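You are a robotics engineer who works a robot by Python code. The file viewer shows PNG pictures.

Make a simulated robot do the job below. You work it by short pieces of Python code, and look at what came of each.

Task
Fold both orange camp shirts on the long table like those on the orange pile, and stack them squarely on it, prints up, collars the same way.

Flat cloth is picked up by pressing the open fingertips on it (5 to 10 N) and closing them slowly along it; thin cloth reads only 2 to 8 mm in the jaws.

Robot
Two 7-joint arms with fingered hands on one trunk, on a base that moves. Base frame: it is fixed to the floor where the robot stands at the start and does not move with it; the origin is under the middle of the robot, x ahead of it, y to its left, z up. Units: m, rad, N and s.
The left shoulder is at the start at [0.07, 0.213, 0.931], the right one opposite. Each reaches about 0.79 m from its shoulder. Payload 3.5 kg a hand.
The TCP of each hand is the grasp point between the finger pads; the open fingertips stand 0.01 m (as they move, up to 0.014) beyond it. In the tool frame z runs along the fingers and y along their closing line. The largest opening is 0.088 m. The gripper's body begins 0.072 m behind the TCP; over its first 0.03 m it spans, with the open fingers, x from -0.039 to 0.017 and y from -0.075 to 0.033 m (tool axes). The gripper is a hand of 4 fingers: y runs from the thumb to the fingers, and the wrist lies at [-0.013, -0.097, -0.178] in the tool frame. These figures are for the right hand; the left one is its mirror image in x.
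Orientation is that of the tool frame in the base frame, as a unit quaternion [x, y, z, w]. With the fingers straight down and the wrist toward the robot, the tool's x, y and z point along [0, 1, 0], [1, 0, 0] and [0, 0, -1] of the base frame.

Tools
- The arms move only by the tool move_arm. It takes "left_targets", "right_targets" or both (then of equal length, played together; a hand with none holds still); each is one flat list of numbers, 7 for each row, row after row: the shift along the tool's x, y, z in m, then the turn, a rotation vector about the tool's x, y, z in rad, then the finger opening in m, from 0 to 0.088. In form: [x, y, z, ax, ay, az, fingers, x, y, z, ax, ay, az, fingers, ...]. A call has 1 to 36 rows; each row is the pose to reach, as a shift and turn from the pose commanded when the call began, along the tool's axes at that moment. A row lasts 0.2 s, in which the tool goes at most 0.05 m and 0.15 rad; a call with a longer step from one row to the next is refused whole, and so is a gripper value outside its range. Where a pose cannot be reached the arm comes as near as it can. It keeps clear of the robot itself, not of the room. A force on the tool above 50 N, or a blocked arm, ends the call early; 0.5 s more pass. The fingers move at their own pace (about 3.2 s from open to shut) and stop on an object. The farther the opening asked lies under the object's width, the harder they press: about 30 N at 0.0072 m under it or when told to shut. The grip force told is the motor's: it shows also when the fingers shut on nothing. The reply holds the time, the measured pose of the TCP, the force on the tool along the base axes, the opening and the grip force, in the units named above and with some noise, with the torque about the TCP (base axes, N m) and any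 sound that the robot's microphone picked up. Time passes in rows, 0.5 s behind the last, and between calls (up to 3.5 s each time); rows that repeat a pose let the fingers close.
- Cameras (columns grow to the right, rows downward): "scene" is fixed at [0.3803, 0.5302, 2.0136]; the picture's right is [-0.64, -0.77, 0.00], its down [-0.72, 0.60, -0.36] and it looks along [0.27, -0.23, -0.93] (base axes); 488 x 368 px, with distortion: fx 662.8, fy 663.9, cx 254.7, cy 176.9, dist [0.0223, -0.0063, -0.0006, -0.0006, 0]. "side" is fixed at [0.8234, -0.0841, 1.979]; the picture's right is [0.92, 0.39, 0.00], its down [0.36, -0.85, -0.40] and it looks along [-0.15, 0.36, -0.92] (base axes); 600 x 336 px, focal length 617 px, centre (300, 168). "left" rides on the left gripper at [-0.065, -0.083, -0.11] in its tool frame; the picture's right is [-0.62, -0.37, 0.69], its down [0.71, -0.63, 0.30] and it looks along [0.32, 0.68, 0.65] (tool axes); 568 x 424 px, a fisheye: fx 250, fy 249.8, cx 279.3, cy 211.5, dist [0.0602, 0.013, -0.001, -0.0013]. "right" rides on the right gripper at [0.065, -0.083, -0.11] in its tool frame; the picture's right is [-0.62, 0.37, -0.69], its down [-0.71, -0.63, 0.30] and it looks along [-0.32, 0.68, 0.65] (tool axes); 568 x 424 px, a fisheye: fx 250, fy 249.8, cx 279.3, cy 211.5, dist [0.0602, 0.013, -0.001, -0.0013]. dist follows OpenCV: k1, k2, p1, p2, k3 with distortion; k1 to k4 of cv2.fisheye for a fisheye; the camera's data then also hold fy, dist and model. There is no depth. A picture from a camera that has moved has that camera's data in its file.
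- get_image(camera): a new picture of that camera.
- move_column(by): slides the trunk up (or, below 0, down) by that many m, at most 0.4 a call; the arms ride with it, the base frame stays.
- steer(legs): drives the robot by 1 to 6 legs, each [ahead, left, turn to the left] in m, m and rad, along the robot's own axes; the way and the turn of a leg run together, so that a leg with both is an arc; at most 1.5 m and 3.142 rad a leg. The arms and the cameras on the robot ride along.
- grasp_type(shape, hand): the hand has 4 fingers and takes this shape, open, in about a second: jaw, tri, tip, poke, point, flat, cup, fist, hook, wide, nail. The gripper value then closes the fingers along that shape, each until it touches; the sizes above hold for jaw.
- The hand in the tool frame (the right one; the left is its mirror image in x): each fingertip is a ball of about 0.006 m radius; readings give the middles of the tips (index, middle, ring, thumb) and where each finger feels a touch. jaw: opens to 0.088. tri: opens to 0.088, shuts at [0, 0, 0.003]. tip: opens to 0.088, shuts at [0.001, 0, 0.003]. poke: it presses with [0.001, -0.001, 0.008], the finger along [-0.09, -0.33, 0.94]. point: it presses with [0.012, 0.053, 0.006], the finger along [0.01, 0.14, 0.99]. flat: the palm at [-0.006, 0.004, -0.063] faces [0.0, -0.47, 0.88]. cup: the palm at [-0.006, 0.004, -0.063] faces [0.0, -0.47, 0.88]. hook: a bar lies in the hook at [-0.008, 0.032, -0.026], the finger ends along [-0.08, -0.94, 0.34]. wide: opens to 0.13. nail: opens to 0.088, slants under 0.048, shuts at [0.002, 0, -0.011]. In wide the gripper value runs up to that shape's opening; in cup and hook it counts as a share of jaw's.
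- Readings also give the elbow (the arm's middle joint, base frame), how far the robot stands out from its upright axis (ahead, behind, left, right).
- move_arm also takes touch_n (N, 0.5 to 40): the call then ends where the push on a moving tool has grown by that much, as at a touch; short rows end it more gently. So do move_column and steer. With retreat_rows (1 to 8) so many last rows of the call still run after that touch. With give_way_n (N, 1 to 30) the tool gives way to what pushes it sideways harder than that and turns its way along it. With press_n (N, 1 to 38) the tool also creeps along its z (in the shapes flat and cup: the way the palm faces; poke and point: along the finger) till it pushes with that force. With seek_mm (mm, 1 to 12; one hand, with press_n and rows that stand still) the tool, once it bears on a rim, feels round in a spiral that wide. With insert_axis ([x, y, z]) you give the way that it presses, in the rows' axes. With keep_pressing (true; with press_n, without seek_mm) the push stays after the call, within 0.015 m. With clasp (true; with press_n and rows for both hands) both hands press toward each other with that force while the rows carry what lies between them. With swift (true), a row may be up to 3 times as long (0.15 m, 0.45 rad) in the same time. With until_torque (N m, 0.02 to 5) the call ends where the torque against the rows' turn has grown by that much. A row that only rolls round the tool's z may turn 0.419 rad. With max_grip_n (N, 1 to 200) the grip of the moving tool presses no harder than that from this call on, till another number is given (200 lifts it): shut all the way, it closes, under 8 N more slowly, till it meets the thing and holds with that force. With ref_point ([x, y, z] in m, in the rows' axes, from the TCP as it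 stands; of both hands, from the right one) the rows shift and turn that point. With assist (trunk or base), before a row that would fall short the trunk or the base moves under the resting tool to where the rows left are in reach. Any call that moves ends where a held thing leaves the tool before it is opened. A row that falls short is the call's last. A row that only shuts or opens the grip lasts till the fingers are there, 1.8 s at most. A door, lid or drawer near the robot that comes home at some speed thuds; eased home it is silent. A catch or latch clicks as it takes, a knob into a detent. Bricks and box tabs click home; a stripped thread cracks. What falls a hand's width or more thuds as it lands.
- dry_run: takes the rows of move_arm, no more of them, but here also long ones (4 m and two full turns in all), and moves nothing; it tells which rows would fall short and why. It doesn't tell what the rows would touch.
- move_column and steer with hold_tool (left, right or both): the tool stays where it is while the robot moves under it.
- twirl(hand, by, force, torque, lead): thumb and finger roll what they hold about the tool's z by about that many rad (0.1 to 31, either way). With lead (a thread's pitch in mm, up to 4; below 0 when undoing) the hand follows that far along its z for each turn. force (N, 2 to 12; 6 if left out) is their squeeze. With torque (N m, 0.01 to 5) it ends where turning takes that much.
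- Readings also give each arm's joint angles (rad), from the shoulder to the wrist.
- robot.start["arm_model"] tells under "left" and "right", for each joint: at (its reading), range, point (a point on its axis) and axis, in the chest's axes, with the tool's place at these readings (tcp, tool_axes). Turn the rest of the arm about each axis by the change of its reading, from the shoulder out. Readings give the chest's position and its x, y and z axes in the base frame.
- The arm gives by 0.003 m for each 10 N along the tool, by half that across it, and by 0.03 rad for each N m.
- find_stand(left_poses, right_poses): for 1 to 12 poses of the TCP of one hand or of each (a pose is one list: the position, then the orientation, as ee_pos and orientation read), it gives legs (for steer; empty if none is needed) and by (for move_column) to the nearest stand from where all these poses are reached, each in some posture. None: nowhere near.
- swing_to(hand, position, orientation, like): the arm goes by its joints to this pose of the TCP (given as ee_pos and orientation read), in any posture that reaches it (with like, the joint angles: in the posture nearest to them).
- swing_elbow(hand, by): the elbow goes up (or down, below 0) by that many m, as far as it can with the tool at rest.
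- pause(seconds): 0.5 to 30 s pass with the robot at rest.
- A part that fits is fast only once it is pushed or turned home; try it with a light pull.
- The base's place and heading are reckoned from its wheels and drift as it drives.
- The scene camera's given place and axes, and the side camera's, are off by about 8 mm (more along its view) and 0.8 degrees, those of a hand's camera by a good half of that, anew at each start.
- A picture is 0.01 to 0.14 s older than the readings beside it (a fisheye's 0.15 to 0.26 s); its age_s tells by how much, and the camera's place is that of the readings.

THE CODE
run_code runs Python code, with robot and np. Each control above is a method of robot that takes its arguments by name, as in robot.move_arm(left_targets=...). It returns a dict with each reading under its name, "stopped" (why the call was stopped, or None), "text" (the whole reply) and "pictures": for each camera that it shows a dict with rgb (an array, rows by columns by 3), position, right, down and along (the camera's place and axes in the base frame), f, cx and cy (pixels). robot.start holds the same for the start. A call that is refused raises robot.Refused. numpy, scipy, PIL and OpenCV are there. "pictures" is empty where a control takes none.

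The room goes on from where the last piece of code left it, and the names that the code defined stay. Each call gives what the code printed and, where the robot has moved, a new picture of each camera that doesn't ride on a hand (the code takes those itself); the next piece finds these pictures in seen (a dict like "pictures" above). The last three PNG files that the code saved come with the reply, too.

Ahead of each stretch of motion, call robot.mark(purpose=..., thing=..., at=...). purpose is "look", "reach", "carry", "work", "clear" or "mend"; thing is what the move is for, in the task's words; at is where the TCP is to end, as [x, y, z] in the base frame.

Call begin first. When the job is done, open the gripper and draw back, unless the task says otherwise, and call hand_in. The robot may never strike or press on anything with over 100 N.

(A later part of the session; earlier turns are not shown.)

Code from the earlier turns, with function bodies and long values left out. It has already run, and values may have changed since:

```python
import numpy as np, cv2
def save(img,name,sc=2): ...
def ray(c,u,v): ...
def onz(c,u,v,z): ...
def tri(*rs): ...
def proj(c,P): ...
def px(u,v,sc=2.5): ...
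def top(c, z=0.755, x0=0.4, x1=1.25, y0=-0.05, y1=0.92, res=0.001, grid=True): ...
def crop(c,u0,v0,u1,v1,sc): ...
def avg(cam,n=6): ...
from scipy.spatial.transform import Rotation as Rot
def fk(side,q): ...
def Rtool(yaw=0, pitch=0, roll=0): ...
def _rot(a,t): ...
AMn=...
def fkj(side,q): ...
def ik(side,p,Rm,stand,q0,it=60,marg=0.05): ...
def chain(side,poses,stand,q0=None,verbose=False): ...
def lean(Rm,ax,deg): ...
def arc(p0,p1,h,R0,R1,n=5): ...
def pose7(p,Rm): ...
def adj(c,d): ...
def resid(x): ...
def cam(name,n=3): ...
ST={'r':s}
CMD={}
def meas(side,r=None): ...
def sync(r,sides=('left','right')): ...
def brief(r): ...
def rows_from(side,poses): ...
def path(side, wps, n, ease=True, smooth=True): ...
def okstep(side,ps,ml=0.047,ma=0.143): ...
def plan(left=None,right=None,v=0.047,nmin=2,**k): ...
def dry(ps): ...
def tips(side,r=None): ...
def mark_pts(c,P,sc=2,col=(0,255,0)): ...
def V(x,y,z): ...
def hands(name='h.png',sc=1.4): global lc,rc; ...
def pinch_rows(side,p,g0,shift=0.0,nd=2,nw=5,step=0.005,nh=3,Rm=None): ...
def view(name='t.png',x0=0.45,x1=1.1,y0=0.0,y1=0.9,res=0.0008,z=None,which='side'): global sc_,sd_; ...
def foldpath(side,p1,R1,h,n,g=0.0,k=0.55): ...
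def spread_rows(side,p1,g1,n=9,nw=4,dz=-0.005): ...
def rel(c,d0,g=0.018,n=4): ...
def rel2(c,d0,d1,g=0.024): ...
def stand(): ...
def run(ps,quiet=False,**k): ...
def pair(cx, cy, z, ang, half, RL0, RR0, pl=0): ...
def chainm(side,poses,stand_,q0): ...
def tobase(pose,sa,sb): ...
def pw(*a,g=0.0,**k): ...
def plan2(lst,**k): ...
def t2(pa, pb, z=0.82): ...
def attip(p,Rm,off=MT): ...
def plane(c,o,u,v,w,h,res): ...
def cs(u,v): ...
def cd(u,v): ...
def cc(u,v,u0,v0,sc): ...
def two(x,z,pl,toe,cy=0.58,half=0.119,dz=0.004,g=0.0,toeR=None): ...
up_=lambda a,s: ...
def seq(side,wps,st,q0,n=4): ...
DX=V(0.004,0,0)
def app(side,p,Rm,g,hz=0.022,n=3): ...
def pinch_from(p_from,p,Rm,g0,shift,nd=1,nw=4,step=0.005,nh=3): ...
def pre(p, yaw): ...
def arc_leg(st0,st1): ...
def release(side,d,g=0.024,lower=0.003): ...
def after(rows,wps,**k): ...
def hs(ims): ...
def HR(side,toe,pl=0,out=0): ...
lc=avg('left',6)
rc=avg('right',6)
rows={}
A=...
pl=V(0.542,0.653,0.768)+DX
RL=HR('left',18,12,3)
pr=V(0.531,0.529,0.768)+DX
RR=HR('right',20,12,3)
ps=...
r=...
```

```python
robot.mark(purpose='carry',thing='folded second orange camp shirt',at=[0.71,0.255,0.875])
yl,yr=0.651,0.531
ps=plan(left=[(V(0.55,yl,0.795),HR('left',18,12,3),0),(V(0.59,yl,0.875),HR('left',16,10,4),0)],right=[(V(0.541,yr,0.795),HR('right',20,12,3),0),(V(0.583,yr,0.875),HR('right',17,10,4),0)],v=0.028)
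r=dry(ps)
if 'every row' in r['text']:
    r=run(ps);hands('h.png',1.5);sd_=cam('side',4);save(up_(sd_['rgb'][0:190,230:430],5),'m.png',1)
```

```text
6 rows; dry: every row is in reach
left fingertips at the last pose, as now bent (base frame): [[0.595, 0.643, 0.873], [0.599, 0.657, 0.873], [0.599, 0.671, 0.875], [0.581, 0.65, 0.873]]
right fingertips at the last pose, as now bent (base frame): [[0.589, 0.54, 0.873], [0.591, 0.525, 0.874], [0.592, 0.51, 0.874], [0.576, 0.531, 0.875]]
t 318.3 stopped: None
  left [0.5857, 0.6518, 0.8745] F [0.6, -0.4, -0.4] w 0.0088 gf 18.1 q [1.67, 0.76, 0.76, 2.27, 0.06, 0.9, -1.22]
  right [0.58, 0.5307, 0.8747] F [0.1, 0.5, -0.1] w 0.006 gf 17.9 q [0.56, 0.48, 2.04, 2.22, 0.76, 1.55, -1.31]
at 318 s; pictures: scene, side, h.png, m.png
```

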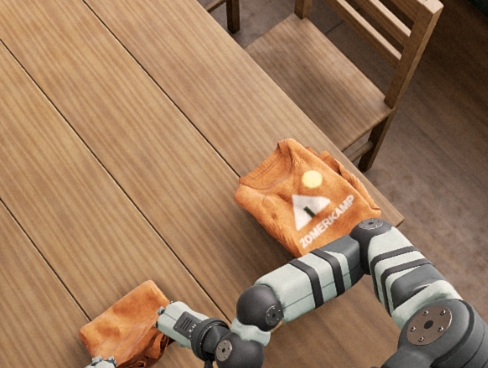

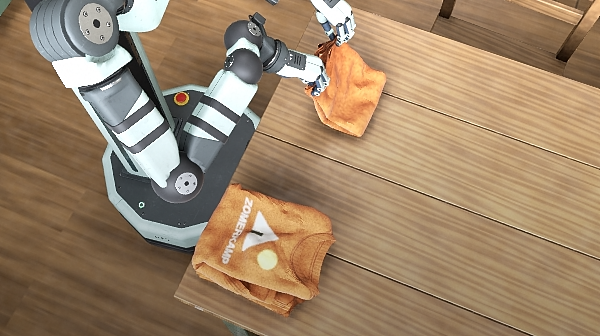

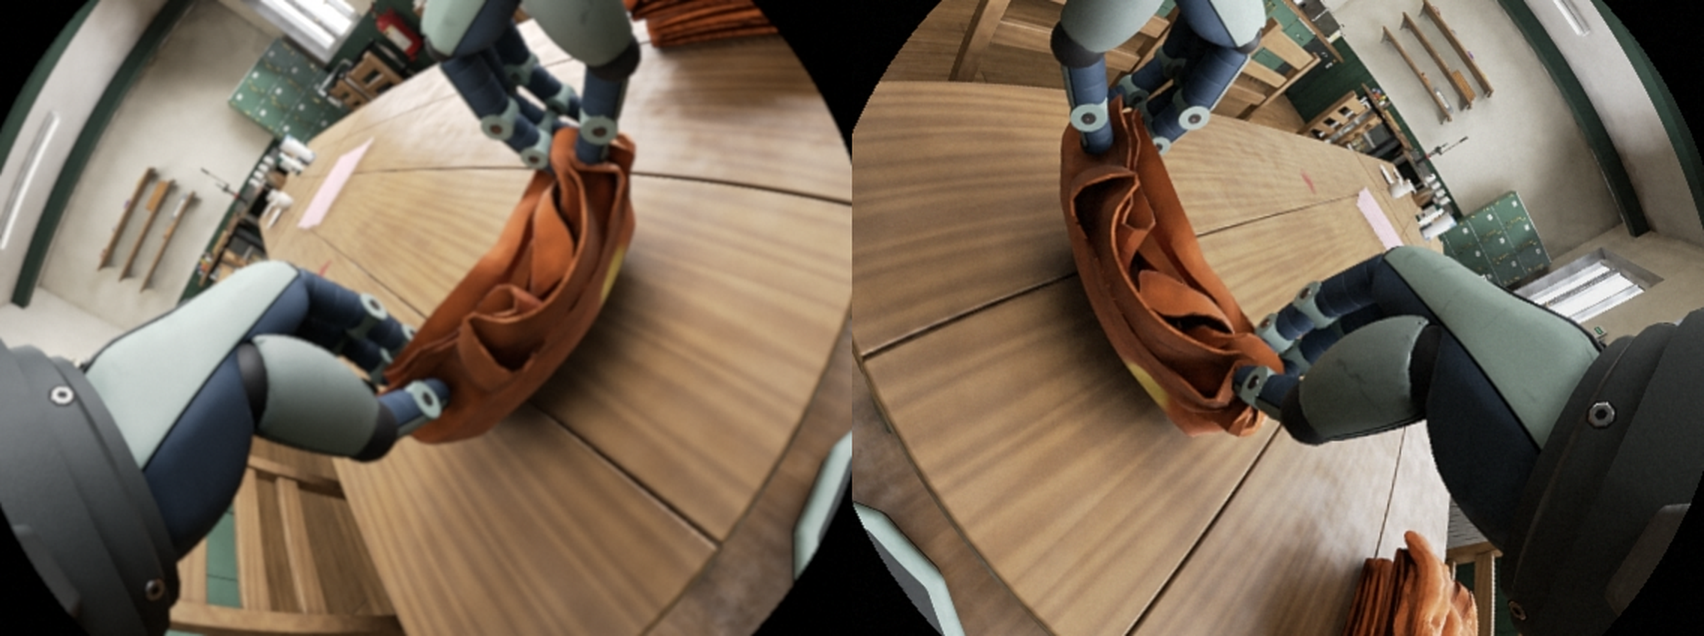

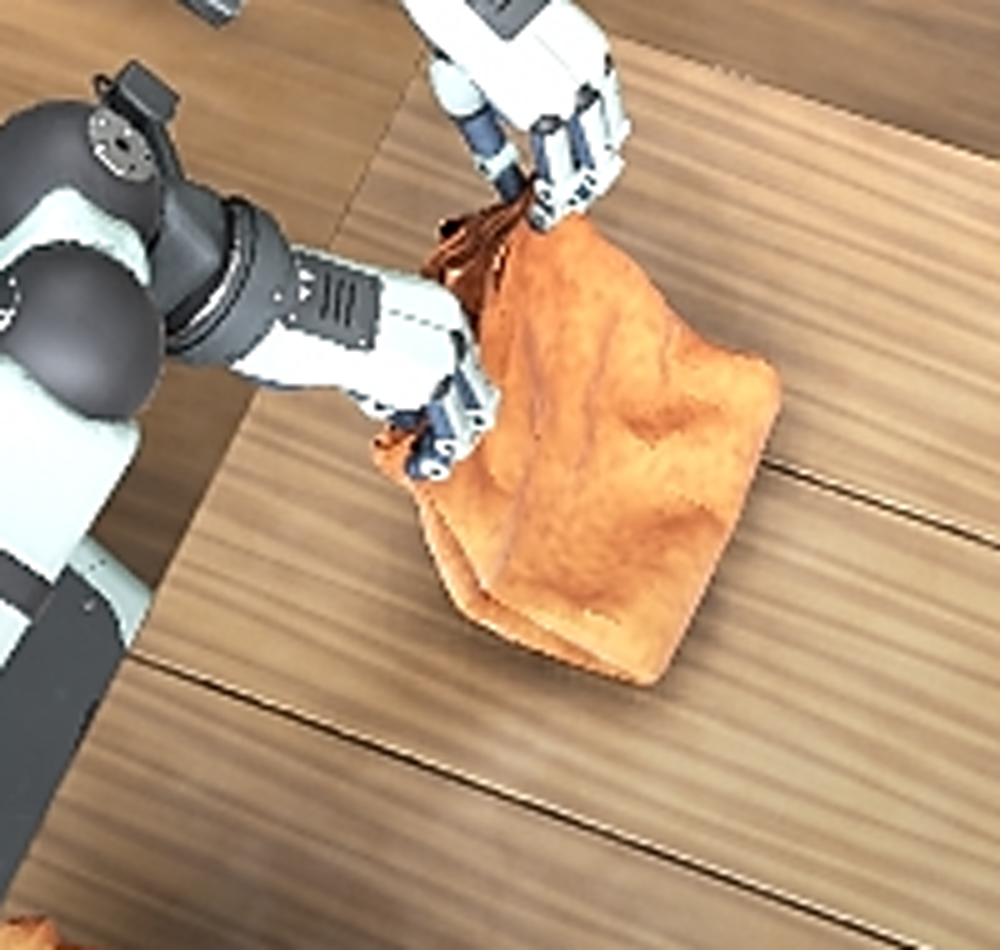

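```python
sd_=cam('side',6);sc_=cam('scene',6)
A=dict(x0=0.46,x1=0.80,y0=0.05,y1=0.34,res=0.0004)
save(hs([top(sd_,0.84,**A),top(sc_,0.84,**A)]),'t.png',1)
ql=np.array(ST['r']['left_joint angles']);qr=np.array(ST['r']['right_joint angles']);st=stand();print(st,ST['r']['right_elbow'],ST['r']['left_elbow'])
cy=0.195
for bx in (0.10,0.13,0.16,0.19):
  for p0 in (10,0):
    stC=(bx,cy,0,1.21);o=[]
    for sd,s,q in(('left',1,ql),('right',-1,qr)):
        # lift at the present stand to the pose that rides to the start
        d=Rot.from_euler('z',st[2],degrees=True);ph=d.apply([0.525-bx,s*0.061,0])+[st[0],st[1],1.075]
        k=seq(sd,[((0.64,0.59+s*0.06,0.96),HR(sd,16,8,4)),(ph,d.as_matrix()@HR(sd,14,p0,5))],st,q);o.append(k)
        W=[((0.525,1.075),p0),((0.525,1.03),p0),((0.575,1.0),-5),((0.625,0.965),-14),((0.665,0.915),-23),((0.69,0.868),-30),((0.715,0.875),-30),((0.74,0.91),-22)]
        o.append(chainm(sd,[(V(a[0],cy+s*0.061,a[1]),HR(sd,14,b,5)) for a,b in W],stC,k[2]))
    print(bx,p0,' '.join('%.3f/%.2f'%(k[0],k[1]) for k in o))
```

```text
(0.1893, 0.4895, np.float64(9.04411226652852), 1.2108) [0.4602, 0.2001, 0.9859] [0.418, 0.9321, 1.2119]
0.1 10 0.000/0.09 0.000/0.07 0.014/0.05 0.135/0.05
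0.1 0 0.000/0.21 0.000/0.18 0.049/0.05 0.135/0.05
0.13 10 0.015/0.05 0.018/0.05 0.030/0.05 0.207/0.05
0.13 0 0.000/0.09 0.000/0.06 0.055/0.05 0.122/0.05
0.16 10 0.038/0.05 0.042/0.05 0.054/0.05 0.189/0.05
0.16 0 0.014/0.05 0.020/0.05 0.067/0.05 0.110/0.05
0.19 10 0.060/0.05 0.064/0.05 0.079/0.05 0.171/0.05
0.19 0 0.036/0.05 0.042/0.05 0.085/0.05 0.098/0.05
at 318 s; pictures: t.png
```

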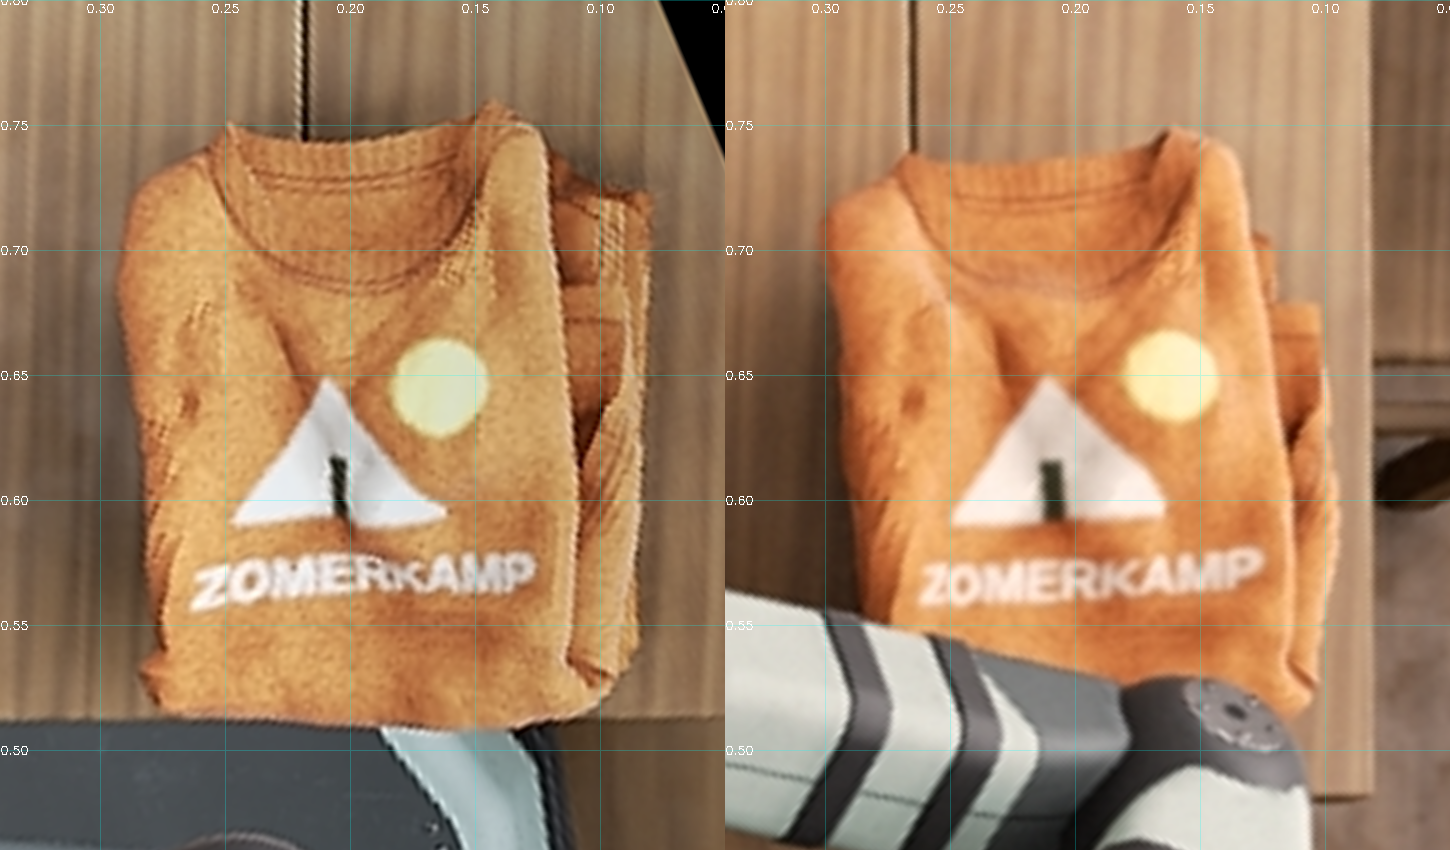

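```python
def equiv(sd,p,Rm,stC,st):
    d=Rot.from_euler('z',st[2]-stC[2],degrees=True);return d.apply(np.array(p)-[stC[0],stC[1],0])+[st[0],st[1],0],d.as_matrix()@Rm
for bx in (0.06,0.10,0.13):
  for p0 in (5,):
    stC=(bx,cy,0,1.21);Wd={}
    for sd,s in(('left',1),('right',-1)):
        W=[((0.525,1.075),p0),((0.525,1.03),p0),((0.575,1.0),-5),((0.625,0.965),-14),((0.665,0.915),-23),((0.69,0.868),-28),((0.715,0.875),-28),((0.73,0.91),-20)]
        Wd[sd]=[(V(0.64,0.59+s*0.06,0.96),HR(sd,16,8,4),0)]+[equiv(sd,V(a[0],cy+s*0.061,a[1]),HR(sd,14,b,5),stC,st)+(0,) for a,b in W]
    print(bx,Wd['left'][1][0].round(3));r=dry(plan(**Wd))
print(ST['r']['text'])
```

```text
0.06 [0.635 0.622 1.075]
17 rows; dry: left hand would fall short: row 15, 16 (row 15: the arm is stretched; short by 0.018 m and 0.0 rad; another posture of the arm reaches the last pose; with assist the robot looks for a place from which the rows are in reach)
right hand would fall short: row 7, 8, 9, 10, 11, 12, 13, 14, 15, 16, 17 (row 7: joint 3, 6, 7 at its end (1 is at the shoulder); short by 0.017 m and 0.035 rad; another posture of the arm reaches the last pose; with assist the robot looks for a place from which the rows are in reach)
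left fingertips at the last pose, as now bent (base frame): [[0.847, 0.648, 0.904], [0.846, 0.663, 0.903], [0.842, 0.677, 0.904], [0.833, 0.653, 0.911]]
right fingertips at the last pose, as now bent (base frame): [[0.863, 0.543, 0.903], [0.867, 0.528, 0.902], [0.868, 0.514, 0.904], [0.855, 0.535, 0.91]]
0.1 [0.595 0.616 1.075]
18 rows; dry: right hand would fall short: row 7, 8, 9, 10, 11, 12, 13, 14, 15, 16, 17, 18 (row 7: joint 3, 6 at its end (1 is at the shoulder); short by 0.024 m and 0.035 rad; another posture of the arm reaches the last pose; with assist the robot looks for a place from which the rows are in reach)
left fingertips at the last pose, as now bent (base frame): [[0.807, 0.642, 0.903], [0.807, 0.657, 0.903], [0.803, 0.671, 0.904], [0.793, 0.647, 0.911]]
right fingertips at the last pose, as now bent (base frame): [[0.824, 0.537, 0.903], [0.828, 0.521, 0.902], [0.829, 0.507, 0.904], [0.815, 0.528, 0.91]]
0.13 [0.566 0.611 1.075]
19 rows; dry: right hand would fall short: row 7, 8, 10, 11, 12, 13, 14, 15, 16, 17, 18, 19 (row 7: joint 3, 6 at its end (1 is at the shoulder); short by 0.022 m and 0.017 rad; another posture of the arm reaches the last pose; with assist the robot looks for a place from which the rows are in reach)
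left fingertips at the last pose, as now bent (base frame): [[0.778, 0.637, 0.903], [0.777, 0.652, 0.903], [0.773, 0.666, 0.904], [0.764, 0.642, 0.911]]
right fingertips at the last pose, as now bent (base frame): [[0.794, 0.532, 0.903], [0.798, 0.517, 0.902], [0.799, 0.503, 0.904], [0.786, 0.524, 0.91]]
time: 318.3
left_ee_pos: [0.5857, 0.6518, 0.8745]
left_orientation: [0.797, 0.596, 0.048, 0.08]
left_force: [0.6, -0.4, -0.4]
left_ft_torque: [0.01, 0.04, -0.01]
left_grip_width: 0.0088
left_gripper_force: 18.1
left_shape: jaw
left_fingertips: [[-0.0049, 0.0117, 0.0029], [0.01, 0.0094, 0.0016], [0.0228, 0.0051, 0.0001], [-0.0016, -0.0046, -0.0002]]
left_joint angles: [1.667, 0.757, 0.761, 2.267, 0.058, 0.902, -1.218]
left_elbow: [0.418, 0.9321, 1.2119]
right_ee_pos: [0.58, 0.5307, 0.8747]
right_orientation: [0.589, 0.803, 0.079, 0.047]
right_force: [0.1, 0.5, -0.1]
right_ft_torque: [-0.04, 0.01, -0.03]
right_grip_width: 0.006
right_gripper_force: 17.9
right_shape: jaw
right_fingertips: [[0.0063, 0.011, 0.0042], [-0.0106, 0.0082, 0.0033], [-0.0226, 0.0044, 0.0012], [0.002, -0.002, 0.0003]]
right_joint angles: [0.559, 0.485, 2.035, 2.215, 0.761, 1.552, -1.307]
right_elbow: [0.4602, 0.2001, 0.9859]
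left joints allow a turn about the tool's z of: [2.967, -0.175]
right joints allow a turn about the tool's z of: [0.524, -3.142]
trunk travel left (down, up): [-0.775, 0.065]
robot x, y, heading: [0.1867, 0.4867, 0.156]
stands out: [0.46, 0.26, 0.48, 0.4]
chest position: [0.1893, 0.4895, 1.2108]
chest axes: [[0.9876, 0.1572, -0.0028], [-0.1572, 0.9876, -0.0005], [0.0027, 0.001, 1.0]]
at 318 s; pictures: scene, side
```

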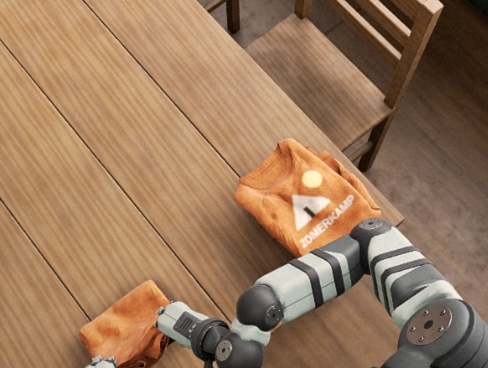

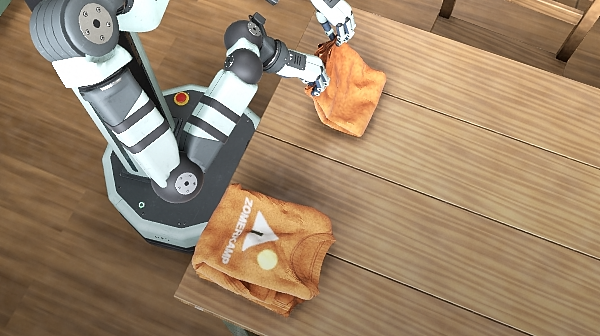

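```python
r=robot.swing_elbow(hand='right',by=0.22);sync(r);brief(r);print(r['right_elbow'])
st=stand()
for bx in (0.10,0.12):
    stC=(bx,cy,0,1.21);Wd={}
    for sd,s in(('left',1),('right',-1)):
        W=[((0.525,1.075),5),((0.525,1.03),5),((0.575,1.0),-5),((0.625,0.965),-14),((0.665,0.915),-23),((0.69,0.868),-28),((0.715,0.875),-28),((0.73,0.91),-20)]
        Wd[sd]=[(V(0.64,0.59+s*0.06,0.96),HR(sd,16,8,4),0)]+[equiv(sd,V(a[0],cy+s*0.061,a[1]),HR(sd,14,b,5),stC,st)+(0,) for a,b in W]
    print(bx,Wd['left'][1][0].round(3));r=dry(plan(**Wd))
```

```text
t 321.1 stopped: None
  left [0.5853, 0.652, 0.8743] F [0.7, -0.3, -0.5] w 0.0088 gf 17.9 q [1.66, 0.76, 0.76, 2.27, 0.06, 0.9, -1.22]
  right [0.5808, 0.5309, 0.8743] F [-0.2, 0.1, -0.2] w 0.0058 gf 18.1 q [1.26, 0.29, 0.82, 2.17, -1.42, 1.62, -2.35]
[0.5641, 0.268, 1.104]
0.1 [0.596 0.616 1.075]
18 rows; dry: right hand would fall short: row 7, 8, 9, 10, 11, 12, 13, 14, 15, 16, 17, 18 (row 7: joint 6 at its end (1 is at the shoulder); short by 0.03 m and 0.035 rad; another posture of the arm reaches the last pose; with assist the robot looks for a place from which the rows are in reach)
left fingertips at the last pose, as now bent (base frame): [[0.808, 0.641, 0.905], [0.807, 0.656, 0.904], [0.804, 0.67, 0.906], [0.794, 0.646, 0.912]]
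right fingertips at the last pose, as now bent (base frame): [[0.822, 0.537, 0.904], [0.826, 0.521, 0.903], [0.827, 0.507, 0.904], [0.814, 0.528, 0.911]]
0.12 [0.576 0.613 1.075]
19 rows; dry: right hand would fall short: row 7, 8, 10, 11, 12, 13, 14, 15, 16, 17, 18, 19 (row 7: joint 6 at its end (1 is at the shoulder); short by 0.026 m and 0.017 rad; another posture of the arm reaches the last pose; with assist the robot looks for a place from which the rows are in reach)
left fingertips at the last pose, as now bent (base frame): [[0.789, 0.638, 0.905], [0.788, 0.653, 0.904], [0.784, 0.667, 0.905], [0.775, 0.643, 0.912]]
right fingertips at the last pose, as now bent (base frame): [[0.802, 0.534, 0.904], [0.807, 0.518, 0.903], [0.807, 0.504, 0.904], [0.794, 0.525, 0.911]]
at 321 s; pictures: scene, side
```

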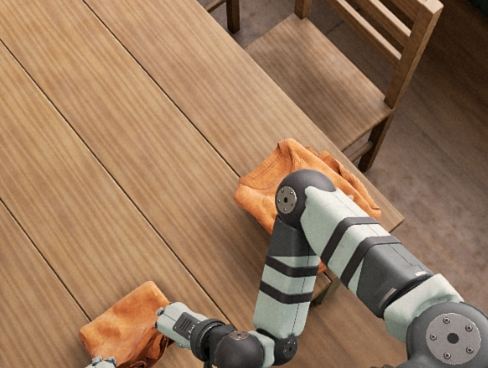

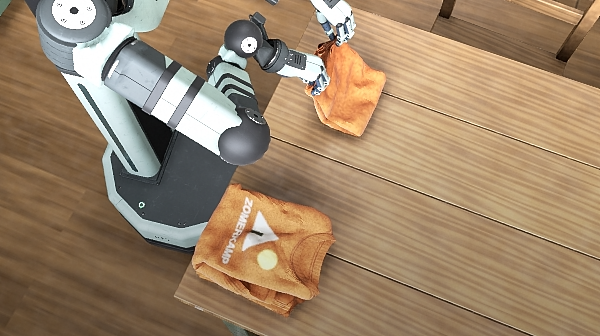

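```python
def selfmotion(side,q0,st,steps=400):
    rg=AMn[side]['rg'];p0,R0,P,J=fkj(side,np.array(q0));outs=[]
    for sg in(1,-1):
        q=np.array(q0,float);prev=None;out=[]
        for i in range(steps):
            pp,RR,P,J=fkj(side,q);n=np.linalg.svd(J)[2][-1]
            if prev is None: n=n*sg*np.sign(n[0])
            elif n@prev<0:n=-n
            prev=n;q=q+0.02*n
            for _ in range(2):
                pp,RR,P,J=fkj(side,q);e=np.r_[p0-pp,Rot.from_matrix(R0@RR.T).as_rotvec()];q=q+np.linalg.pinv(J)@e
            if (q<rg[:,0]).any() or (q>rg[:,1]).any():break
            out.append(np.r_[q,P[3][2]+st[3]])
        outs.append(out)
    return outs
qr=np.array(ST['r']['right_joint angles']);ql=np.array(ST['r']['left_joint angles'])
np.set_printoptions(precision=2,suppress=True,linewidth=160)
for o in selfmotion('right',qr,st):
    print(len(o));[print('  ',a) for a in o[::25]+o[-1:]]
for name,p,Rm in [('pitch25',V(0.581,0.531,0.874),HR('right',17,25,4)),('out',V(0.65,0.531,0.93),HR('right',17,10,4)),('out,p25',V(0.65,0.531,0.93),HR('right',17,25,4)),('far',V(0.70,0.531,0.95),HR('right',17,10,4)),('far,p25',V(0.70,0.531,0.95),HR('right',17,25,4)),('far,p-10',V(0.70,0.531,0.95),HR('right',17,-10,4))]:
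    e,m,q=seq('right',[(p,Rm)],st,qr,n=10);print(name,round(e,4),q)
    for o in selfmotion('right',q,st):
        if o:print('     ',len(o),o[-1])
```

```text
2
   [ 1.26  0.28  0.81  2.17 -1.44  1.62 -2.36  1.11]
   [ 1.27  0.28  0.8   2.17 -1.45  1.63 -2.36  1.11]
187
   [ 1.26  0.3   0.83  2.17 -1.41  1.62 -2.35  1.1 ]
   [ 1.14  0.43  1.03  2.2  -1.02  1.57 -2.18  1.08]
   [ 1.03  0.52  1.23  2.22 -0.63  1.55 -1.99  1.06]
   [ 0.9   0.57  1.45  2.23 -0.25  1.54 -1.8   1.04]
   [ 0.77  0.57  1.67  2.23  0.13  1.54 -1.61  1.02]
   [ 0.64  0.53  1.89  2.22  0.52  1.54 -1.41  1.  ]
   [ 0.53  0.45  2.09  2.21  0.91  1.56 -1.22  0.98]
   [ 0.42  0.33  2.29  2.18  1.3   1.6  -1.05  0.96]
   [ 0.37  0.26  2.38  2.16  1.46  1.63 -0.98  0.95]
pitch25 0.0002 [ 1.62 -0.19  0.29  2.17 -1.15  1.8  -1.42]
      20 [ 1.63 -0.36  0.14  2.14 -1.46  1.86 -1.5   1.2 ]
      172 [ 0.67  0.35  1.83  2.14  1.46  1.86 -0.52  0.99]
out 0.0003 [ 0.78  0.41  1.7   2.11 -1.18  1.6  -2.95]
      6 [ 0.82  0.4   1.65  2.1  -1.27  1.61 -3.    1.02]
      120 [ 0.35  0.22  2.56  2.14  0.72  1.56 -1.9   0.95]
out,p25 0.0001 [ 1.54  0.23  0.65  2.14 -1.33  1.6  -2.13]
      8 [ 1.56  0.18  0.59  2.13 -1.46  1.62 -2.18  1.18]
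      179 [ 0.79  0.38  2.05  2.13  1.45  1.62 -0.69  1.02]
far 0.0003 [ 0.48  0.23  2.31  2.02 -0.56  1.52 -2.95]
      4 [ 0.49  0.23  2.29  2.01 -0.63  1.52 -3.    0.96]
      49 [ 0.41  0.18  2.56  2.03  0.21  1.52 -2.42  0.95]
far,p25 0.0003 [ 0.88  0.44  1.58  2.03 -1.2   1.36 -2.91]
      292 [ 2.18 -0.4   0.47  2.07  0.82  0.85  0.67  1.34]
      6 [ 0.84  0.42  1.61  2.03 -1.26  1.34 -3.    1.02]
far,p-10 0.0261 [ 0.53  0.02  2.52  1.86 -0.42  1.82 -2.95]
      5 [ 0.55  0.03  2.48  1.85 -0.5   1.83 -2.99  0.97]
      7 [ 0.51 -0.    2.56  1.87 -0.31  1.82 -2.89  0.96]
at 321 s; pictures: none, as the robot has not moved
```

```python
stC=(0.11,cy,0,1.21)
for x1,z1,p1 in((0.70,0.95,30),(0.72,0.96,38),(0.70,0.94,45)):
    e,m,q=seq('right',[(V(0.64,0.531,0.915),HR('right',17,p1*0.7,4)),(V(x1,0.531,z1),HR('right',17,p1,4))],st,qr,n=6);print((x1,z1,p1),round(e,4),q)
    for o in selfmotion('right',q,st):
        if o:print('     ',len(o),o[-1],'min j5 %.2f max j6 %.2f'%(min(a[4] for a in o),max(a[5] for a in o)))
    Wd={}
    for sd,s in(('left',1),('right',-1)):
        W=[((0.525,1.075),5),((0.525,1.03),5),((0.575,1.0),-5),((0.625,0.965),-14),((0.665,0.915),-23),((0.69,0.868),-28),((0.715,0.875),-28),((0.73,0.91),-20)]
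        Wd[sd]=[(V(0.64,0.591+s*0.06,0.915),HR(sd,16,p1*0.7,4),0),(V(x1,0.591+s*0.06,z1),HR(sd,16,p1,4),0)]+[equiv(sd,V(a[0],cy+s*0.061,a[1]),HR(sd,14,b,5),stC,st)+(0,) for a,b in W]
    r=dry(plan(**{k:v[:2] for k,v in Wd.items()}));r=dry(plan(**Wd))
```

```text
(0.7, 0.95, 30) 0.0003 [ 1.28  0.41  1.03  2.03 -1.31  1.42 -2.53]
      189 [ 1.39  0.34  1.43  2.01  1.46  1.4  -0.1   1.16] min j5 -1.29 max j6 1.43
      13 [ 1.22  0.39  1.08  2.01 -1.46  1.4  -2.72  1.1 ] min j5 -1.46 max j6 1.42
4 rows; dry: every row is in reach
left fingertips at the last pose, as now bent (base frame): [[0.706, 0.642, 0.953], [0.708, 0.657, 0.954], [0.706, 0.671, 0.955], [0.692, 0.649, 0.948]]
right fingertips at the last pose, as now bent (base frame): [[0.704, 0.54, 0.952], [0.706, 0.524, 0.953], [0.705, 0.51, 0.953], [0.693, 0.532, 0.949]]
23 rows; dry: right hand would fall short: row 10, 11, 13, 14, 15, 16, 17, 18, 19, 20, 21, 22, 23 (row 10: joint 6 at its end (1 is at the shoulder); short by 0.01 m and 0.035 rad; another posture of the arm reaches the last pose; with assist the robot looks for a place from which the rows are in reach)
left fingertips at the last pose, as now bent (base frame): [[0.798, 0.64, 0.905], [0.798, 0.655, 0.904], [0.794, 0.668, 0.906], [0.784, 0.644, 0.912]]
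right fingertips at the last pose, as now bent (base frame): [[0.812, 0.536, 0.904], [0.817, 0.52, 0.903], [0.817, 0.506, 0.904], [0.804, 0.527, 0.911]]
(0.72, 0.96, 38) 0.0003 [ 1.6   0.24  0.61  1.98 -1.25  1.48 -2.06]
      177 [1.5  0.26 1.24 1.95 1.46 1.49 0.06 1.18] min j5 -1.24 max j6 1.49
      14 [ 1.57  0.21  0.6   1.95 -1.46  1.49 -2.24  1.19] min j5 -1.46 max j6 1.49
5 rows; dry: every row is in reach
left fingertips at the last pose, as now bent (base frame): [[0.725, 0.642, 0.965], [0.727, 0.657, 0.966], [0.725, 0.671, 0.966], [0.712, 0.649, 0.958]]
right fingertips at the last pose, as now bent (base frame): [[0.724, 0.54, 0.963], [0.726, 0.524, 0.964], [0.724, 0.51, 0.964], [0.713, 0.532, 0.959]]
24 rows; dry: right hand would fall short: row 12, 13, 15, 16, 17, 18, 19, 20, 21, 22, 23, 24 (row 12: joint 3, 6 at its end (1 is at the shoulder); short by 0.012 m and 0.052 rad; another posture of the arm reaches the last pose; with assist the robot looks for a place from which the rows are in reach)
left fingertips at the last pose, as now bent (base frame): [[0.798, 0.64, 0.905], [0.798, 0.655, 0.904], [0.794, 0.668, 0.906], [0.784, 0.644, 0.912]]
right fingertips at the last pose, as now bent (base frame): [[0.812, 0.536, 0.904], [0.817, 0.52, 0.903], [0.817, 0.506, 0.904], [0.804, 0.527, 0.911]]
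(0.7, 0.94, 45) 0.0003 [ 1.77 -0.18  0.18  1.97 -1.14  1.74 -1.42]
      164 [ 1.26  0.29  1.35  1.93  1.46  1.81 -0.09  1.12] min j5 -1.12 max j6 1.81
      21 [ 1.75 -0.32  0.03  1.93 -1.46  1.81 -1.56  1.23] min j5 -1.46 max j6 1.81
6 rows; dry: every row is in reach
left fingertips at the last pose, as now bent (base frame): [[0.705, 0.642, 0.946], [0.706, 0.657, 0.947], [0.705, 0.671, 0.947], [0.693, 0.65, 0.937]]
right fingertips at the last pose, as now bent (base frame): [[0.703, 0.54, 0.944], [0.705, 0.524, 0.946], [0.704, 0.51, 0.946], [0.693, 0.532, 0.938]]
22 rows; dry: right hand would fall short: row 12, 14, 15, 16, 17, 18, 19, 20, 21, 22 (row 12: joint 6 at its end (1 is at the shoulder); short by 0.013 m and 0.122 rad; another posture of the arm reaches the last pose; with assist the robot looks for a place from which the rows are in reach)
left fingertips at the last pose, as now bent (base frame): [[0.798, 0.64, 0.905], [0.798, 0.655, 0.904], [0.794, 0.668, 0.906], [0.784, 0.644, 0.912]]
right fingertips at the last pose, as now bent (base frame): [[0.812, 0.536, 0.904], [0.817, 0.52, 0.903], [0.817, 0.506, 0.904], [0.804, 0.527, 0.911]]
at 321 s; pictures: scene, side
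```

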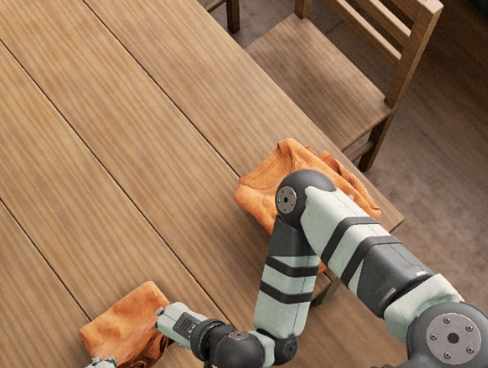

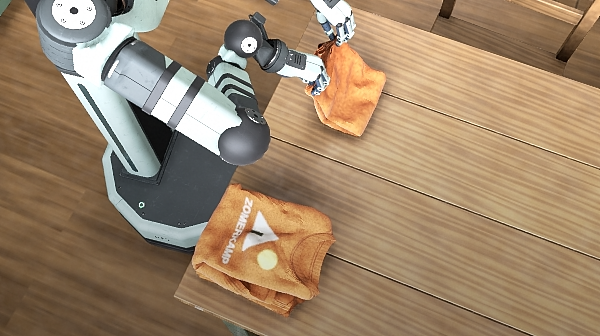

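```python
res=[]
for x1,z1 in((0.62,0.91),(0.68,0.95)):
  for y1 in (0.531,0.50):
    for toe in (17,26,35):
      for p1 in (10,20,30):
        for out in (4,15):
            e,m,q=seq('right',[(V(x1,y1,z1),HR('right',toe,p1,out))],st,qr,n=8)
            os_=[a for o in selfmotion('right',q,st,steps=330) for a in o]
            b=max(os_,key=lambda a:a[7]) if os_ else np.zeros(8)
            print((x1,y1,z1,toe,p1,out),round(e,3),q,'top',b[7].round(2),b[4:7])
```

```text
(0.62, 0.531, 0.91, 17, 10, 4) 0.0 [ 1.06  0.4   1.23  2.15 -1.42  1.63 -2.75] top 1.07 [-1.46  1.64 -2.77]
(0.62, 0.531, 0.91, 17, 10, 15) 0.0 [ 0.18  0.33  2.23  2.24 -0.71  1.28 -2.95] top 1.34 [0.39 0.99 0.63]
(0.62, 0.531, 0.91, 17, 20, 4) 0.0 [ 1.5   0.21  0.64  2.18 -1.32  1.64 -2.08] top 1.18 [-1.46  1.66 -2.13]
(0.62, 0.531, 0.91, 17, 20, 15) 0.0 [ 1.51  0.26  0.52  2.21 -1.42  1.38 -2.  ] top 1.21 [-0.14  1.38 -0.92]
(0.62, 0.531, 0.91, 17, 30, 4) 0.0 [ 1.71 -0.12  0.31  2.17 -1.16  1.77 -1.49] top 1.23 [-1.45  1.82 -1.58]
(0.62, 0.531, 0.91, 17, 30, 15) 0.0 [ 1.83 -0.35  0.04  2.21 -1.11  1.66 -0.96] top 1.26 [-0.66  1.62 -0.78]
(0.62, 0.531, 0.91, 26, 10, 4) 0.015 [ 0.98  0.43  1.31  2.19 -1.42  1.56 -2.95] top 1.05 [-1.46  1.57 -2.97]
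(0.62, 0.531, 0.91, 26, 10, 15) 0.0 [ 0.2   0.44  2.52  2.25  0.45  1.18 -2.06] top 1.35 [-0.08  1.04  0.11]
(0.62, 0.531, 0.91, 26, 20, 4) 0.0 [ 1.31  0.37  0.84  2.19 -1.38  1.47 -2.52] top 1.12 [-1.46  1.47 -2.56]
(0.62, 0.531, 0.91, 26, 20, 15) 0.0 [ 0.97  0.67  1.25  2.25 -0.85  1.12 -2.34] top 1.31 [0.54 1.29 0.27]
(0.62, 0.531, 0.91, 26, 30, 4) 0.0 [ 1.75 -0.12  0.25  2.2  -1.18  1.64 -1.59] top 1.24 [-1.22  1.65 -1.6 ]
(0.62, 0.531, 0.91, 26, 30, 15) 0.0 [ 1.92 -0.35  0.09  2.24 -0.69  1.56 -0.68] top 1.28 [-0.33  1.55 -0.51]
(0.62, 0.531, 0.91, 35, 10, 4) 0.004 [ 0.1   0.2   2.52  2.23 -0.05  1.39 -2.95] top 0.92 [-0.11  1.39 -3.  ]
(0.62, 0.531, 0.91, 35, 10, 15) 0.0 [ 0.29  0.52  2.52  2.23  0.7   1.04 -1.89] top 1.34 [-0.54  1.   -0.45]
(0.62, 0.531, 0.91, 35, 20, 4) 0.0 [ 0.58  0.57  1.75  2.24 -0.76  1.25 -2.9 ] top 1.33 [0.68 1.06 0.39]
(0.62, 0.531, 0.91, 35, 20, 15) 0.0 [ 0.72  0.77  1.65  2.26 -0.36  1.   -2.28] top 1.31 [-0.81  1.25 -0.68]
(0.62, 0.531, 0.91, 35, 30, 4) 0.0 [ 1.77 -0.11  0.2   2.21 -1.27  1.51 -1.76] top 1.25 [-0.64  1.47 -1.41]
(0.62, 0.531, 0.91, 35, 30, 15) 0.0 [ 1.98 -0.35  0.27  2.25  0.2   1.51 -0.03] top 1.3 [ 0.02  1.51 -0.12]
(0.62, 0.5, 0.91, 17, 10, 4) 0.0 [ 1.02  0.51  1.25  2.23 -1.42  1.57 -2.8 ] top 1.07 [-1.46  1.58 -2.81]
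(0.62, 0.5, 0.91, 17, 10, 15) 0.003 [-0.03  0.25  2.52  2.31 -0.41  1.26 -2.95] top 1.35 [0.23 1.06 0.48]
(0.62, 0.5, 0.91, 17, 20, 4) 0.0 [ 1.59  0.24  0.5   2.26 -1.3   1.58 -1.95] top 1.2 [-1.46  1.6  -2.  ]
(0.62, 0.5, 0.91, 17, 20, 15) 0.0 [ 1.75  0.02  0.12  2.28 -1.42  1.39 -1.51] top 1.28 [-0.18  1.37 -0.58]
(0.62, 0.5, 0.91, 17, 30, 4) 0.0 [ 1.79 -0.17  0.17  2.25 -1.11  1.74 -1.29] top 1.25 [-1.13  1.74 -1.29]
(0.62, 0.5, 0.91, 17, 30, 15) 0.0 [ 1.89 -0.35  0.02  2.29 -0.75  1.64 -0.56] top 1.28 [-0.43  1.63 -0.45]
(0.62, 0.5, 0.91, 26, 10, 4) 0.0 [ 0.22  0.42  2.28  2.28 -0.5   1.41 -2.95] top 0.94 [-0.56  1.41 -2.99]
(0.62, 0.5, 0.91, 26, 10, 15) 0.0 [ 0.26  0.61  2.52  2.29  0.64  1.1  -1.77] top 1.34 [-0.46  1.06 -0.29]
(0.62, 0.5, 0.91, 26, 20, 4) 0.0 [ 1.38  0.44  0.72  2.27 -1.38  1.4  -2.45] top 1.15 [-0.58  1.38 -1.88]
(0.62, 0.5, 0.91, 26, 20, 15) 0.0 [ 1.07  0.78  1.13  2.3  -0.83  1.06 -2.25] top 1.29 [-1.08  1.34 -0.77]
(0.62, 0.5, 0.91, 26, 30, 4) 0.0 [ 1.84 -0.23  0.08  2.27 -1.13  1.62 -1.3 ] top 1.26 [-0.84  1.6  -1.21]
(0.62, 0.5, 0.91, 26, 30, 15) 0.0 [ 1.96 -0.35  0.11  2.3  -0.21  1.59 -0.2 ] top 1.29 [-0.12  1.59 -0.17]
(0.62, 0.5, 0.91, 35, 10, 4) 0.017 [ 0.06  0.29  2.52  2.29 -0.1   1.38 -2.95] top 0.93 [-0.16  1.38 -3.  ]
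(0.62, 0.5, 0.91, 35, 10, 15) 0.0 [ 0.3   0.66  2.52  2.28  0.71  0.95 -1.79] top 1.33 [-0.8   0.96 -0.79]
(0.62, 0.5, 0.91, 35, 20, 4) 0.0 [ 0.5   0.71  1.9   2.31 -0.44  1.21 -2.66] top 1.34 [0.48 1.15 0.27]
(0.62, 0.5, 0.91, 35, 20, 15) 0.0 [ 0.81  0.9   1.55  2.31 -0.36  0.93 -2.2 ] top 1.26 [-1.43  1.14 -1.53]
(0.62, 0.5, 0.91, 35, 30, 4) 0.0 [ 1.88 -0.35 -0.06  2.28 -1.22  1.51 -1.33] top 1.29 [-0.48  1.47 -0.99]
(0.62, 0.5, 0.91, 35, 30, 15) 0.0 [ 1.95 -0.35  0.24  2.3   0.48  1.59  0.27] top 1.29 [0.37 1.58 0.23]
(0.68, 0.531, 0.95, 17, 10, 4) 0.0 [ 0.57  0.32  2.12  2.07 -0.76  1.57 -2.95] top 0.98 [-0.84  1.57 -3.  ]
(0.68, 0.531, 0.95, 17, 10, 15) 0.01 [ 0.24  0.13  2.52  2.14 -0.41  1.39 -2.95] top 0.93 [-0.46  1.39 -2.99]
(0.68, 0.531, 0.95, 17, 20, 4) 0.0 [ 0.96  0.43  1.49  2.07 -1.33  1.49 -2.95] top 1.05 [-1.4  1.5 -3. ]
(0.68, 0.531, 0.95, 17, 20, 15) 0.0 [ 0.27  0.34  2.37  2.17 -0.41  1.19 -2.78] top 1.36 [0.36 1.01 0.49]
(0.68, 0.531, 0.95, 17, 30, 4) 0.0 [ 1.55  0.26  0.68  2.09 -1.34  1.56 -2.2 ] top 1.19 [-1.45  1.57 -2.26]
(0.68, 0.531, 0.95, 17, 30, 15) 0.0 [ 1.28  0.53  0.98  2.14 -1.19  1.2  -2.3 ] top 1.3 [1.19 1.19 1.08]
(0.68, 0.531, 0.95, 26, 10, 4) 0.005 [ 0.32  0.14  2.52  2.1  -0.2   1.5  -2.95] top 0.94 [-0.27  1.5  -2.99]
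(0.68, 0.531, 0.95, 26, 10, 15) 0.033 [ 0.22  0.14  2.52  2.16 -0.28  1.36 -2.95] top 0.93 [-0.02  1.36 -2.71]
(0.68, 0.531, 0.95, 26, 20, 4) 0.0 [ 0.48  0.4   2.14  2.14 -0.59  1.34 -2.95] top 1.37 [0.43 0.85 0.35]
(0.68, 0.531, 0.95, 26, 20, 15) 0.0 [ 0.29  0.42  2.52  2.17  0.24  1.11 -2.33] top 1.36 [-0.11  1.04 -0.03]
(0.68, 0.531, 0.95, 26, 30, 4) 0.0 [ 1.18  0.5   1.15  2.12 -1.19  1.32 -2.67] top 1.33 [1.03 1.04 0.7 ]
(0.68, 0.531, 0.95, 26, 30, 15) 0.0 [ 1.    0.71  1.39  2.17 -0.72  1.03 -2.33] top 1.34 [0.18 1.29 0.04]
(0.68, 0.531, 0.95, 35, 10, 4) 0.03 [ 0.3   0.14  2.52  2.11 -0.08  1.47 -2.95] top 0.94 [-0.14  1.47 -3.  ]
(0.68, 0.531, 0.95, 35, 10, 15) 0.055 [ 0.2   0.15  2.52  2.17 -0.15  1.31 -2.95] top 1.38 [0.15 0.87 0.19]
(0.68, 0.531, 0.95, 35, 20, 4) 0.005 [ 0.26  0.24  2.52  2.16 -0.05  1.3  -2.95] top 1.37 [0.19 0.87 0.02]
(0.68, 0.531, 0.95, 35, 20, 15) 0.0 [ 0.39  0.52  2.52  2.15  0.52  0.98 -2.12] top 1.36 [-0.54  0.99 -0.52]
(0.68, 0.531, 0.95, 35, 30, 4) 0.0 [ 0.71  0.61  1.8   2.17 -0.56  1.17 -2.75] top 1.35 [0.59 1.09 0.25]
(0.68, 0.531, 0.95, 35, 30, 15) 0.0 [ 0.82  0.77  1.69  2.18 -0.35  0.91 -2.32] top 1.33 [-0.8   1.25 -0.68]
(0.68, 0.5, 0.95, 17, 10, 4) 0.0 [ 0.41  0.32  2.34  2.15 -0.56  1.55 -2.95] top 0.96 [-0.64  1.55 -3.  ]
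(0.68, 0.5, 0.95, 17, 10, 15) 0.022 [ 0.22  0.21  2.52  2.21 -0.45  1.41 -2.95] top 0.93 [-0.51  1.41 -3.  ]
(0.68, 0.5, 0.95, 17, 20, 4) 0.0 [ 0.81  0.54  1.66  2.17 -1.18  1.43 -2.95] top 1.03 [-1.24  1.43 -3.  ]
(0.68, 0.5, 0.95, 17, 20, 15) 0.0 [ 0.22  0.46  2.52  2.23 -0.    1.17 -2.41] top 1.37 [0.11 1.08 0.25]
(0.68, 0.5, 0.95, 17, 30, 4) 0.0 [ 1.65  0.29  0.53  2.17 -1.34  1.51 -2.08] top 1.21 [-1.45  1.52 -2.13]
(0.68, 0.5, 0.95, 17, 30, 15) 0.0 [ 1.36  0.61  0.85  2.2  -1.19  1.15 -2.23] top 1.32 [ 0.11  1.36 -0.18]
(0.68, 0.5, 0.95, 26, 10, 4) 0.017 [ 0.29  0.22  2.52  2.17 -0.24  1.51 -2.95] top 0.94 [-0.32  1.51 -3.  ]
(0.68, 0.5, 0.95, 26, 10, 15) 0.045 [ 0.19  0.21  2.52  2.23 -0.32  1.37 -2.95] top 0.93 [-0.12  1.37 -2.79]
(0.68, 0.5, 0.95, 26, 20, 4) 0.001 [ 0.28  0.37  2.41  2.21 -0.34  1.31 -2.95] top 1.37 [0.31 0.92 0.23]
(0.68, 0.5, 0.95, 26, 20, 15) 0.0 [ 0.34  0.6   2.52  2.22  0.41  1.04 -2.04] top 1.36 [-0.47  1.06 -0.37]
(0.68, 0.5, 0.95, 26, 30, 4) 0.0 [ 1.22  0.62  1.1   2.2  -1.09  1.27 -2.56] top 1.33 [1.01 1.11 0.77]
(0.68, 0.5, 0.95, 26, 30, 15) 0.0 [ 1.08  0.82  1.3   2.22 -0.7   0.98 -2.25] top 1.32 [-0.78  1.34 -0.52]
(0.68, 0.5, 0.95, 35, 10, 4) 0.042 [ 0.27  0.22  2.52  2.18 -0.11  1.47 -2.95] top 0.94 [-0.17  1.47 -2.99]
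(0.68, 0.5, 0.95, 35, 10, 15) 0.067 [ 0.17  0.23  2.52  2.23 -0.19  1.32 -2.95] top 0.94 [ 0.23  1.31 -2.51]
(0.68, 0.5, 0.95, 35, 20, 4) 0.018 [ 0.22  0.32  2.52  2.22 -0.09  1.29 -2.95] top 1.37 [0.22 0.95 0.03]
(0.68, 0.5, 0.95, 35, 20, 15) 0.0 [ 0.4   0.66  2.52  2.2   0.56  0.9  -1.99] top 1.35 [-0.79  0.96 -0.82]
(0.68, 0.5, 0.95, 35, 30, 4) 0.0 [ 0.72  0.75  1.82  2.24 -0.4   1.13 -2.57] top 1.36 [ 0.32  1.18 -0.01]
(0.68, 0.5, 0.95, 35, 30, 15) 0.0 [ 0.89  0.9   1.61  2.22 -0.35  0.86 -2.25] top 1.29 [-1.34  1.13 -1.43]
at 321 s; pictures: none, as the robot has not moved
```

```python
e,m,q=seq('right',[(V(0.68,0.531,0.95),HR('right',26,30,15))],st,qr,n=8)
for o in selfmotion('right',q,st):
    print(len(o));[print('  ',a) for a in o[::25]+o[-1:]]
def laywps(stC,st,toe=14,out=5,cy=0.195,p0=5):
    Wd={}
    for sd,s in(('left',1),('right',-1)):
        W=[((0.525,1.075),p0),((0.525,1.03),p0),((0.575,1.0),-5),((0.625,0.965),-14),((0.665,0.915),-23),((0.69,0.868),-28),((0.715,0.875),-28),((0.73,0.91),-20)]
        Wd[sd]=[equiv(sd,V(a[0],cy+s*0.061,a[1]),HR(sd,toe,b,out),stC,st)+(0,) for a,b in W]
    return Wd
for mid in [(26,30,15),(26,22,15),(30,25,20)]:
  for toe,out in((14,5),(14,15)):
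    Wd=laywps((0.11,cy,0,1.21),st,toe,out)
    Wd['right']=[(V(0.68,0.531,0.95),HR('right',*mid),0)]+Wd['right'];Wd['left']=[(V(0.68,0.652,0.95),HR('left',12,mid[1],10),0)]+Wd['left']
    print(mid,toe,out);n=robot.dry_run(**{sd+'_targets':rows_from(sd,p) for sd,p in plan(**Wd).items()});print('   ',n['text'].split('\n')[0][:260])
```

```text
210
   [ 1.02  0.7   1.37  2.17 -0.73  1.04 -2.32  1.08]
   [ 1.3   0.65  1.04  2.16 -0.81  1.08 -2.12  1.13]
   [ 1.57  0.52  0.72  2.16 -0.87  1.14 -1.88  1.19]
   [ 1.78  0.34  0.47  2.16 -0.86  1.2  -1.56  1.24]
   [ 1.93  0.15  0.32  2.17 -0.73  1.25 -1.18  1.29]
   [ 2.03 -0.    0.26  2.18 -0.48  1.28 -0.79  1.32]
   [ 2.09 -0.11  0.27  2.19 -0.19  1.29 -0.41  1.33]
   [ 2.13 -0.22  0.3   2.19  0.12  1.29 -0.04  1.34]
   [ 2.14 -0.34  0.31  2.18  0.42  1.28  0.34  1.34]
   [ 2.14 -0.4   0.3   2.18  0.52  1.28  0.48  1.33]
86
   [ 0.99  0.71  1.4   2.17 -0.72  1.03 -2.34  1.07]
   [ 0.7   0.68  1.74  2.17 -0.62  0.99 -2.52  1.02]
   [ 0.42  0.58  2.08  2.18 -0.49  0.96 -2.7   0.98]
   [ 0.18  0.4   2.38  2.18 -0.34  0.93 -2.91  0.94]
   [ 0.1   0.3   2.49  2.19 -0.27  0.92 -2.99  0.93]
(26, 30, 15) 14 5
    every row is in reach
(26, 30, 15) 14 15
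    every row is in reach
(26, 22, 15) 14 5
    every row is in reach
(26, 22, 15) 14 15
    every row is in reach
(30, 25, 20) 14 5
    every row is in reach
(30, 25, 20) 14 15
    every row is in reach
at 321 s; pictures: scene, side
```

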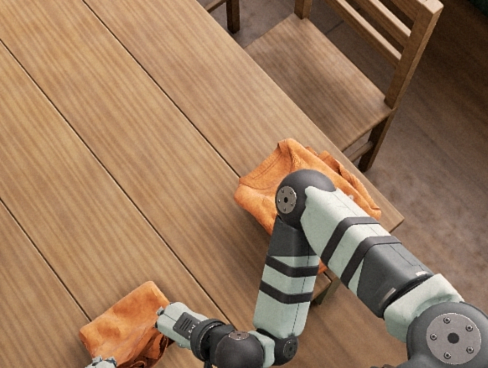

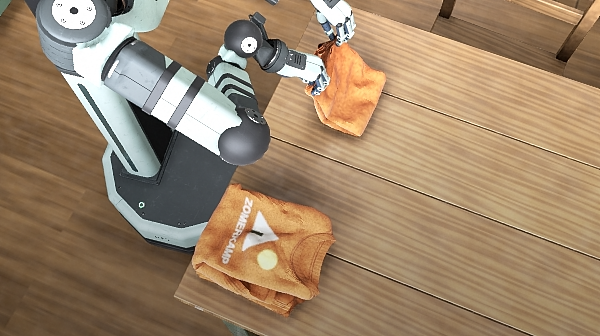

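```python
stC=(0.11,cy,0,1.21);Wd=laywps(stC,st,14,7)
ps=plan(left=[(V(0.68,0.652,0.95),HR('left',12,26,10),0),Wd['left'][0]],right=[(V(0.68,0.531,0.95),HR('right',26,26,15),0),Wd['right'][0]],v=0.03)
r=dry(ps)
if 'every row' in r['text']:
    r=run(ps);print(r['right_elbow'],r['left_elbow'])
    dry(plan(left=Wd['left'][1:],right=Wd['right'][1:]))
    hands('h.png',1.5);sd_=cam('side',4);sc_=cam('scene',4)
```

```text
11 rows; dry: every row is in reach
left fingertips at the last pose, as now bent (base frame): [[0.597, 0.608, 1.074], [0.596, 0.623, 1.073], [0.592, 0.636, 1.073], [0.581, 0.612, 1.075]]
right fingertips at the last pose, as now bent (base frame): [[0.612, 0.504, 1.073], [0.616, 0.488, 1.072], [0.617, 0.474, 1.072], [0.601, 0.495, 1.075]]
t 326.8 stopped: None
  left [0.5843, 0.6136, 1.0754] F [0.7, -0.5, -0.7] w 0.0046 gf 17.5 q [2.36, 0.51, 1.15, 2.44, 1.03, 0.34, 0.12]
  right [0.6034, 0.494, 1.0754] F [0.0, 0.2, -0.3] w 0.0054 gf 18.2 q [2.19, 0.56, 1.35, 2.44, 1.22, 0.34, 0.1]
[0.5268, 0.1939, 1.3591] [0.3998, 0.8599, 1.3939]
10 rows; dry: every row is in reach
left fingertips at the last pose, as now bent (base frame): [[0.798, 0.638, 0.904], [0.797, 0.654, 0.902], [0.794, 0.669, 0.904], [0.785, 0.645, 0.91]]
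right fingertips at the last pose, as now bent (base frame): [[0.815, 0.535, 0.904], [0.818, 0.519, 0.904], [0.819, 0.506, 0.904], [0.806, 0.526, 0.911]]
at 327 s; pictures: scene, side, h.png
```

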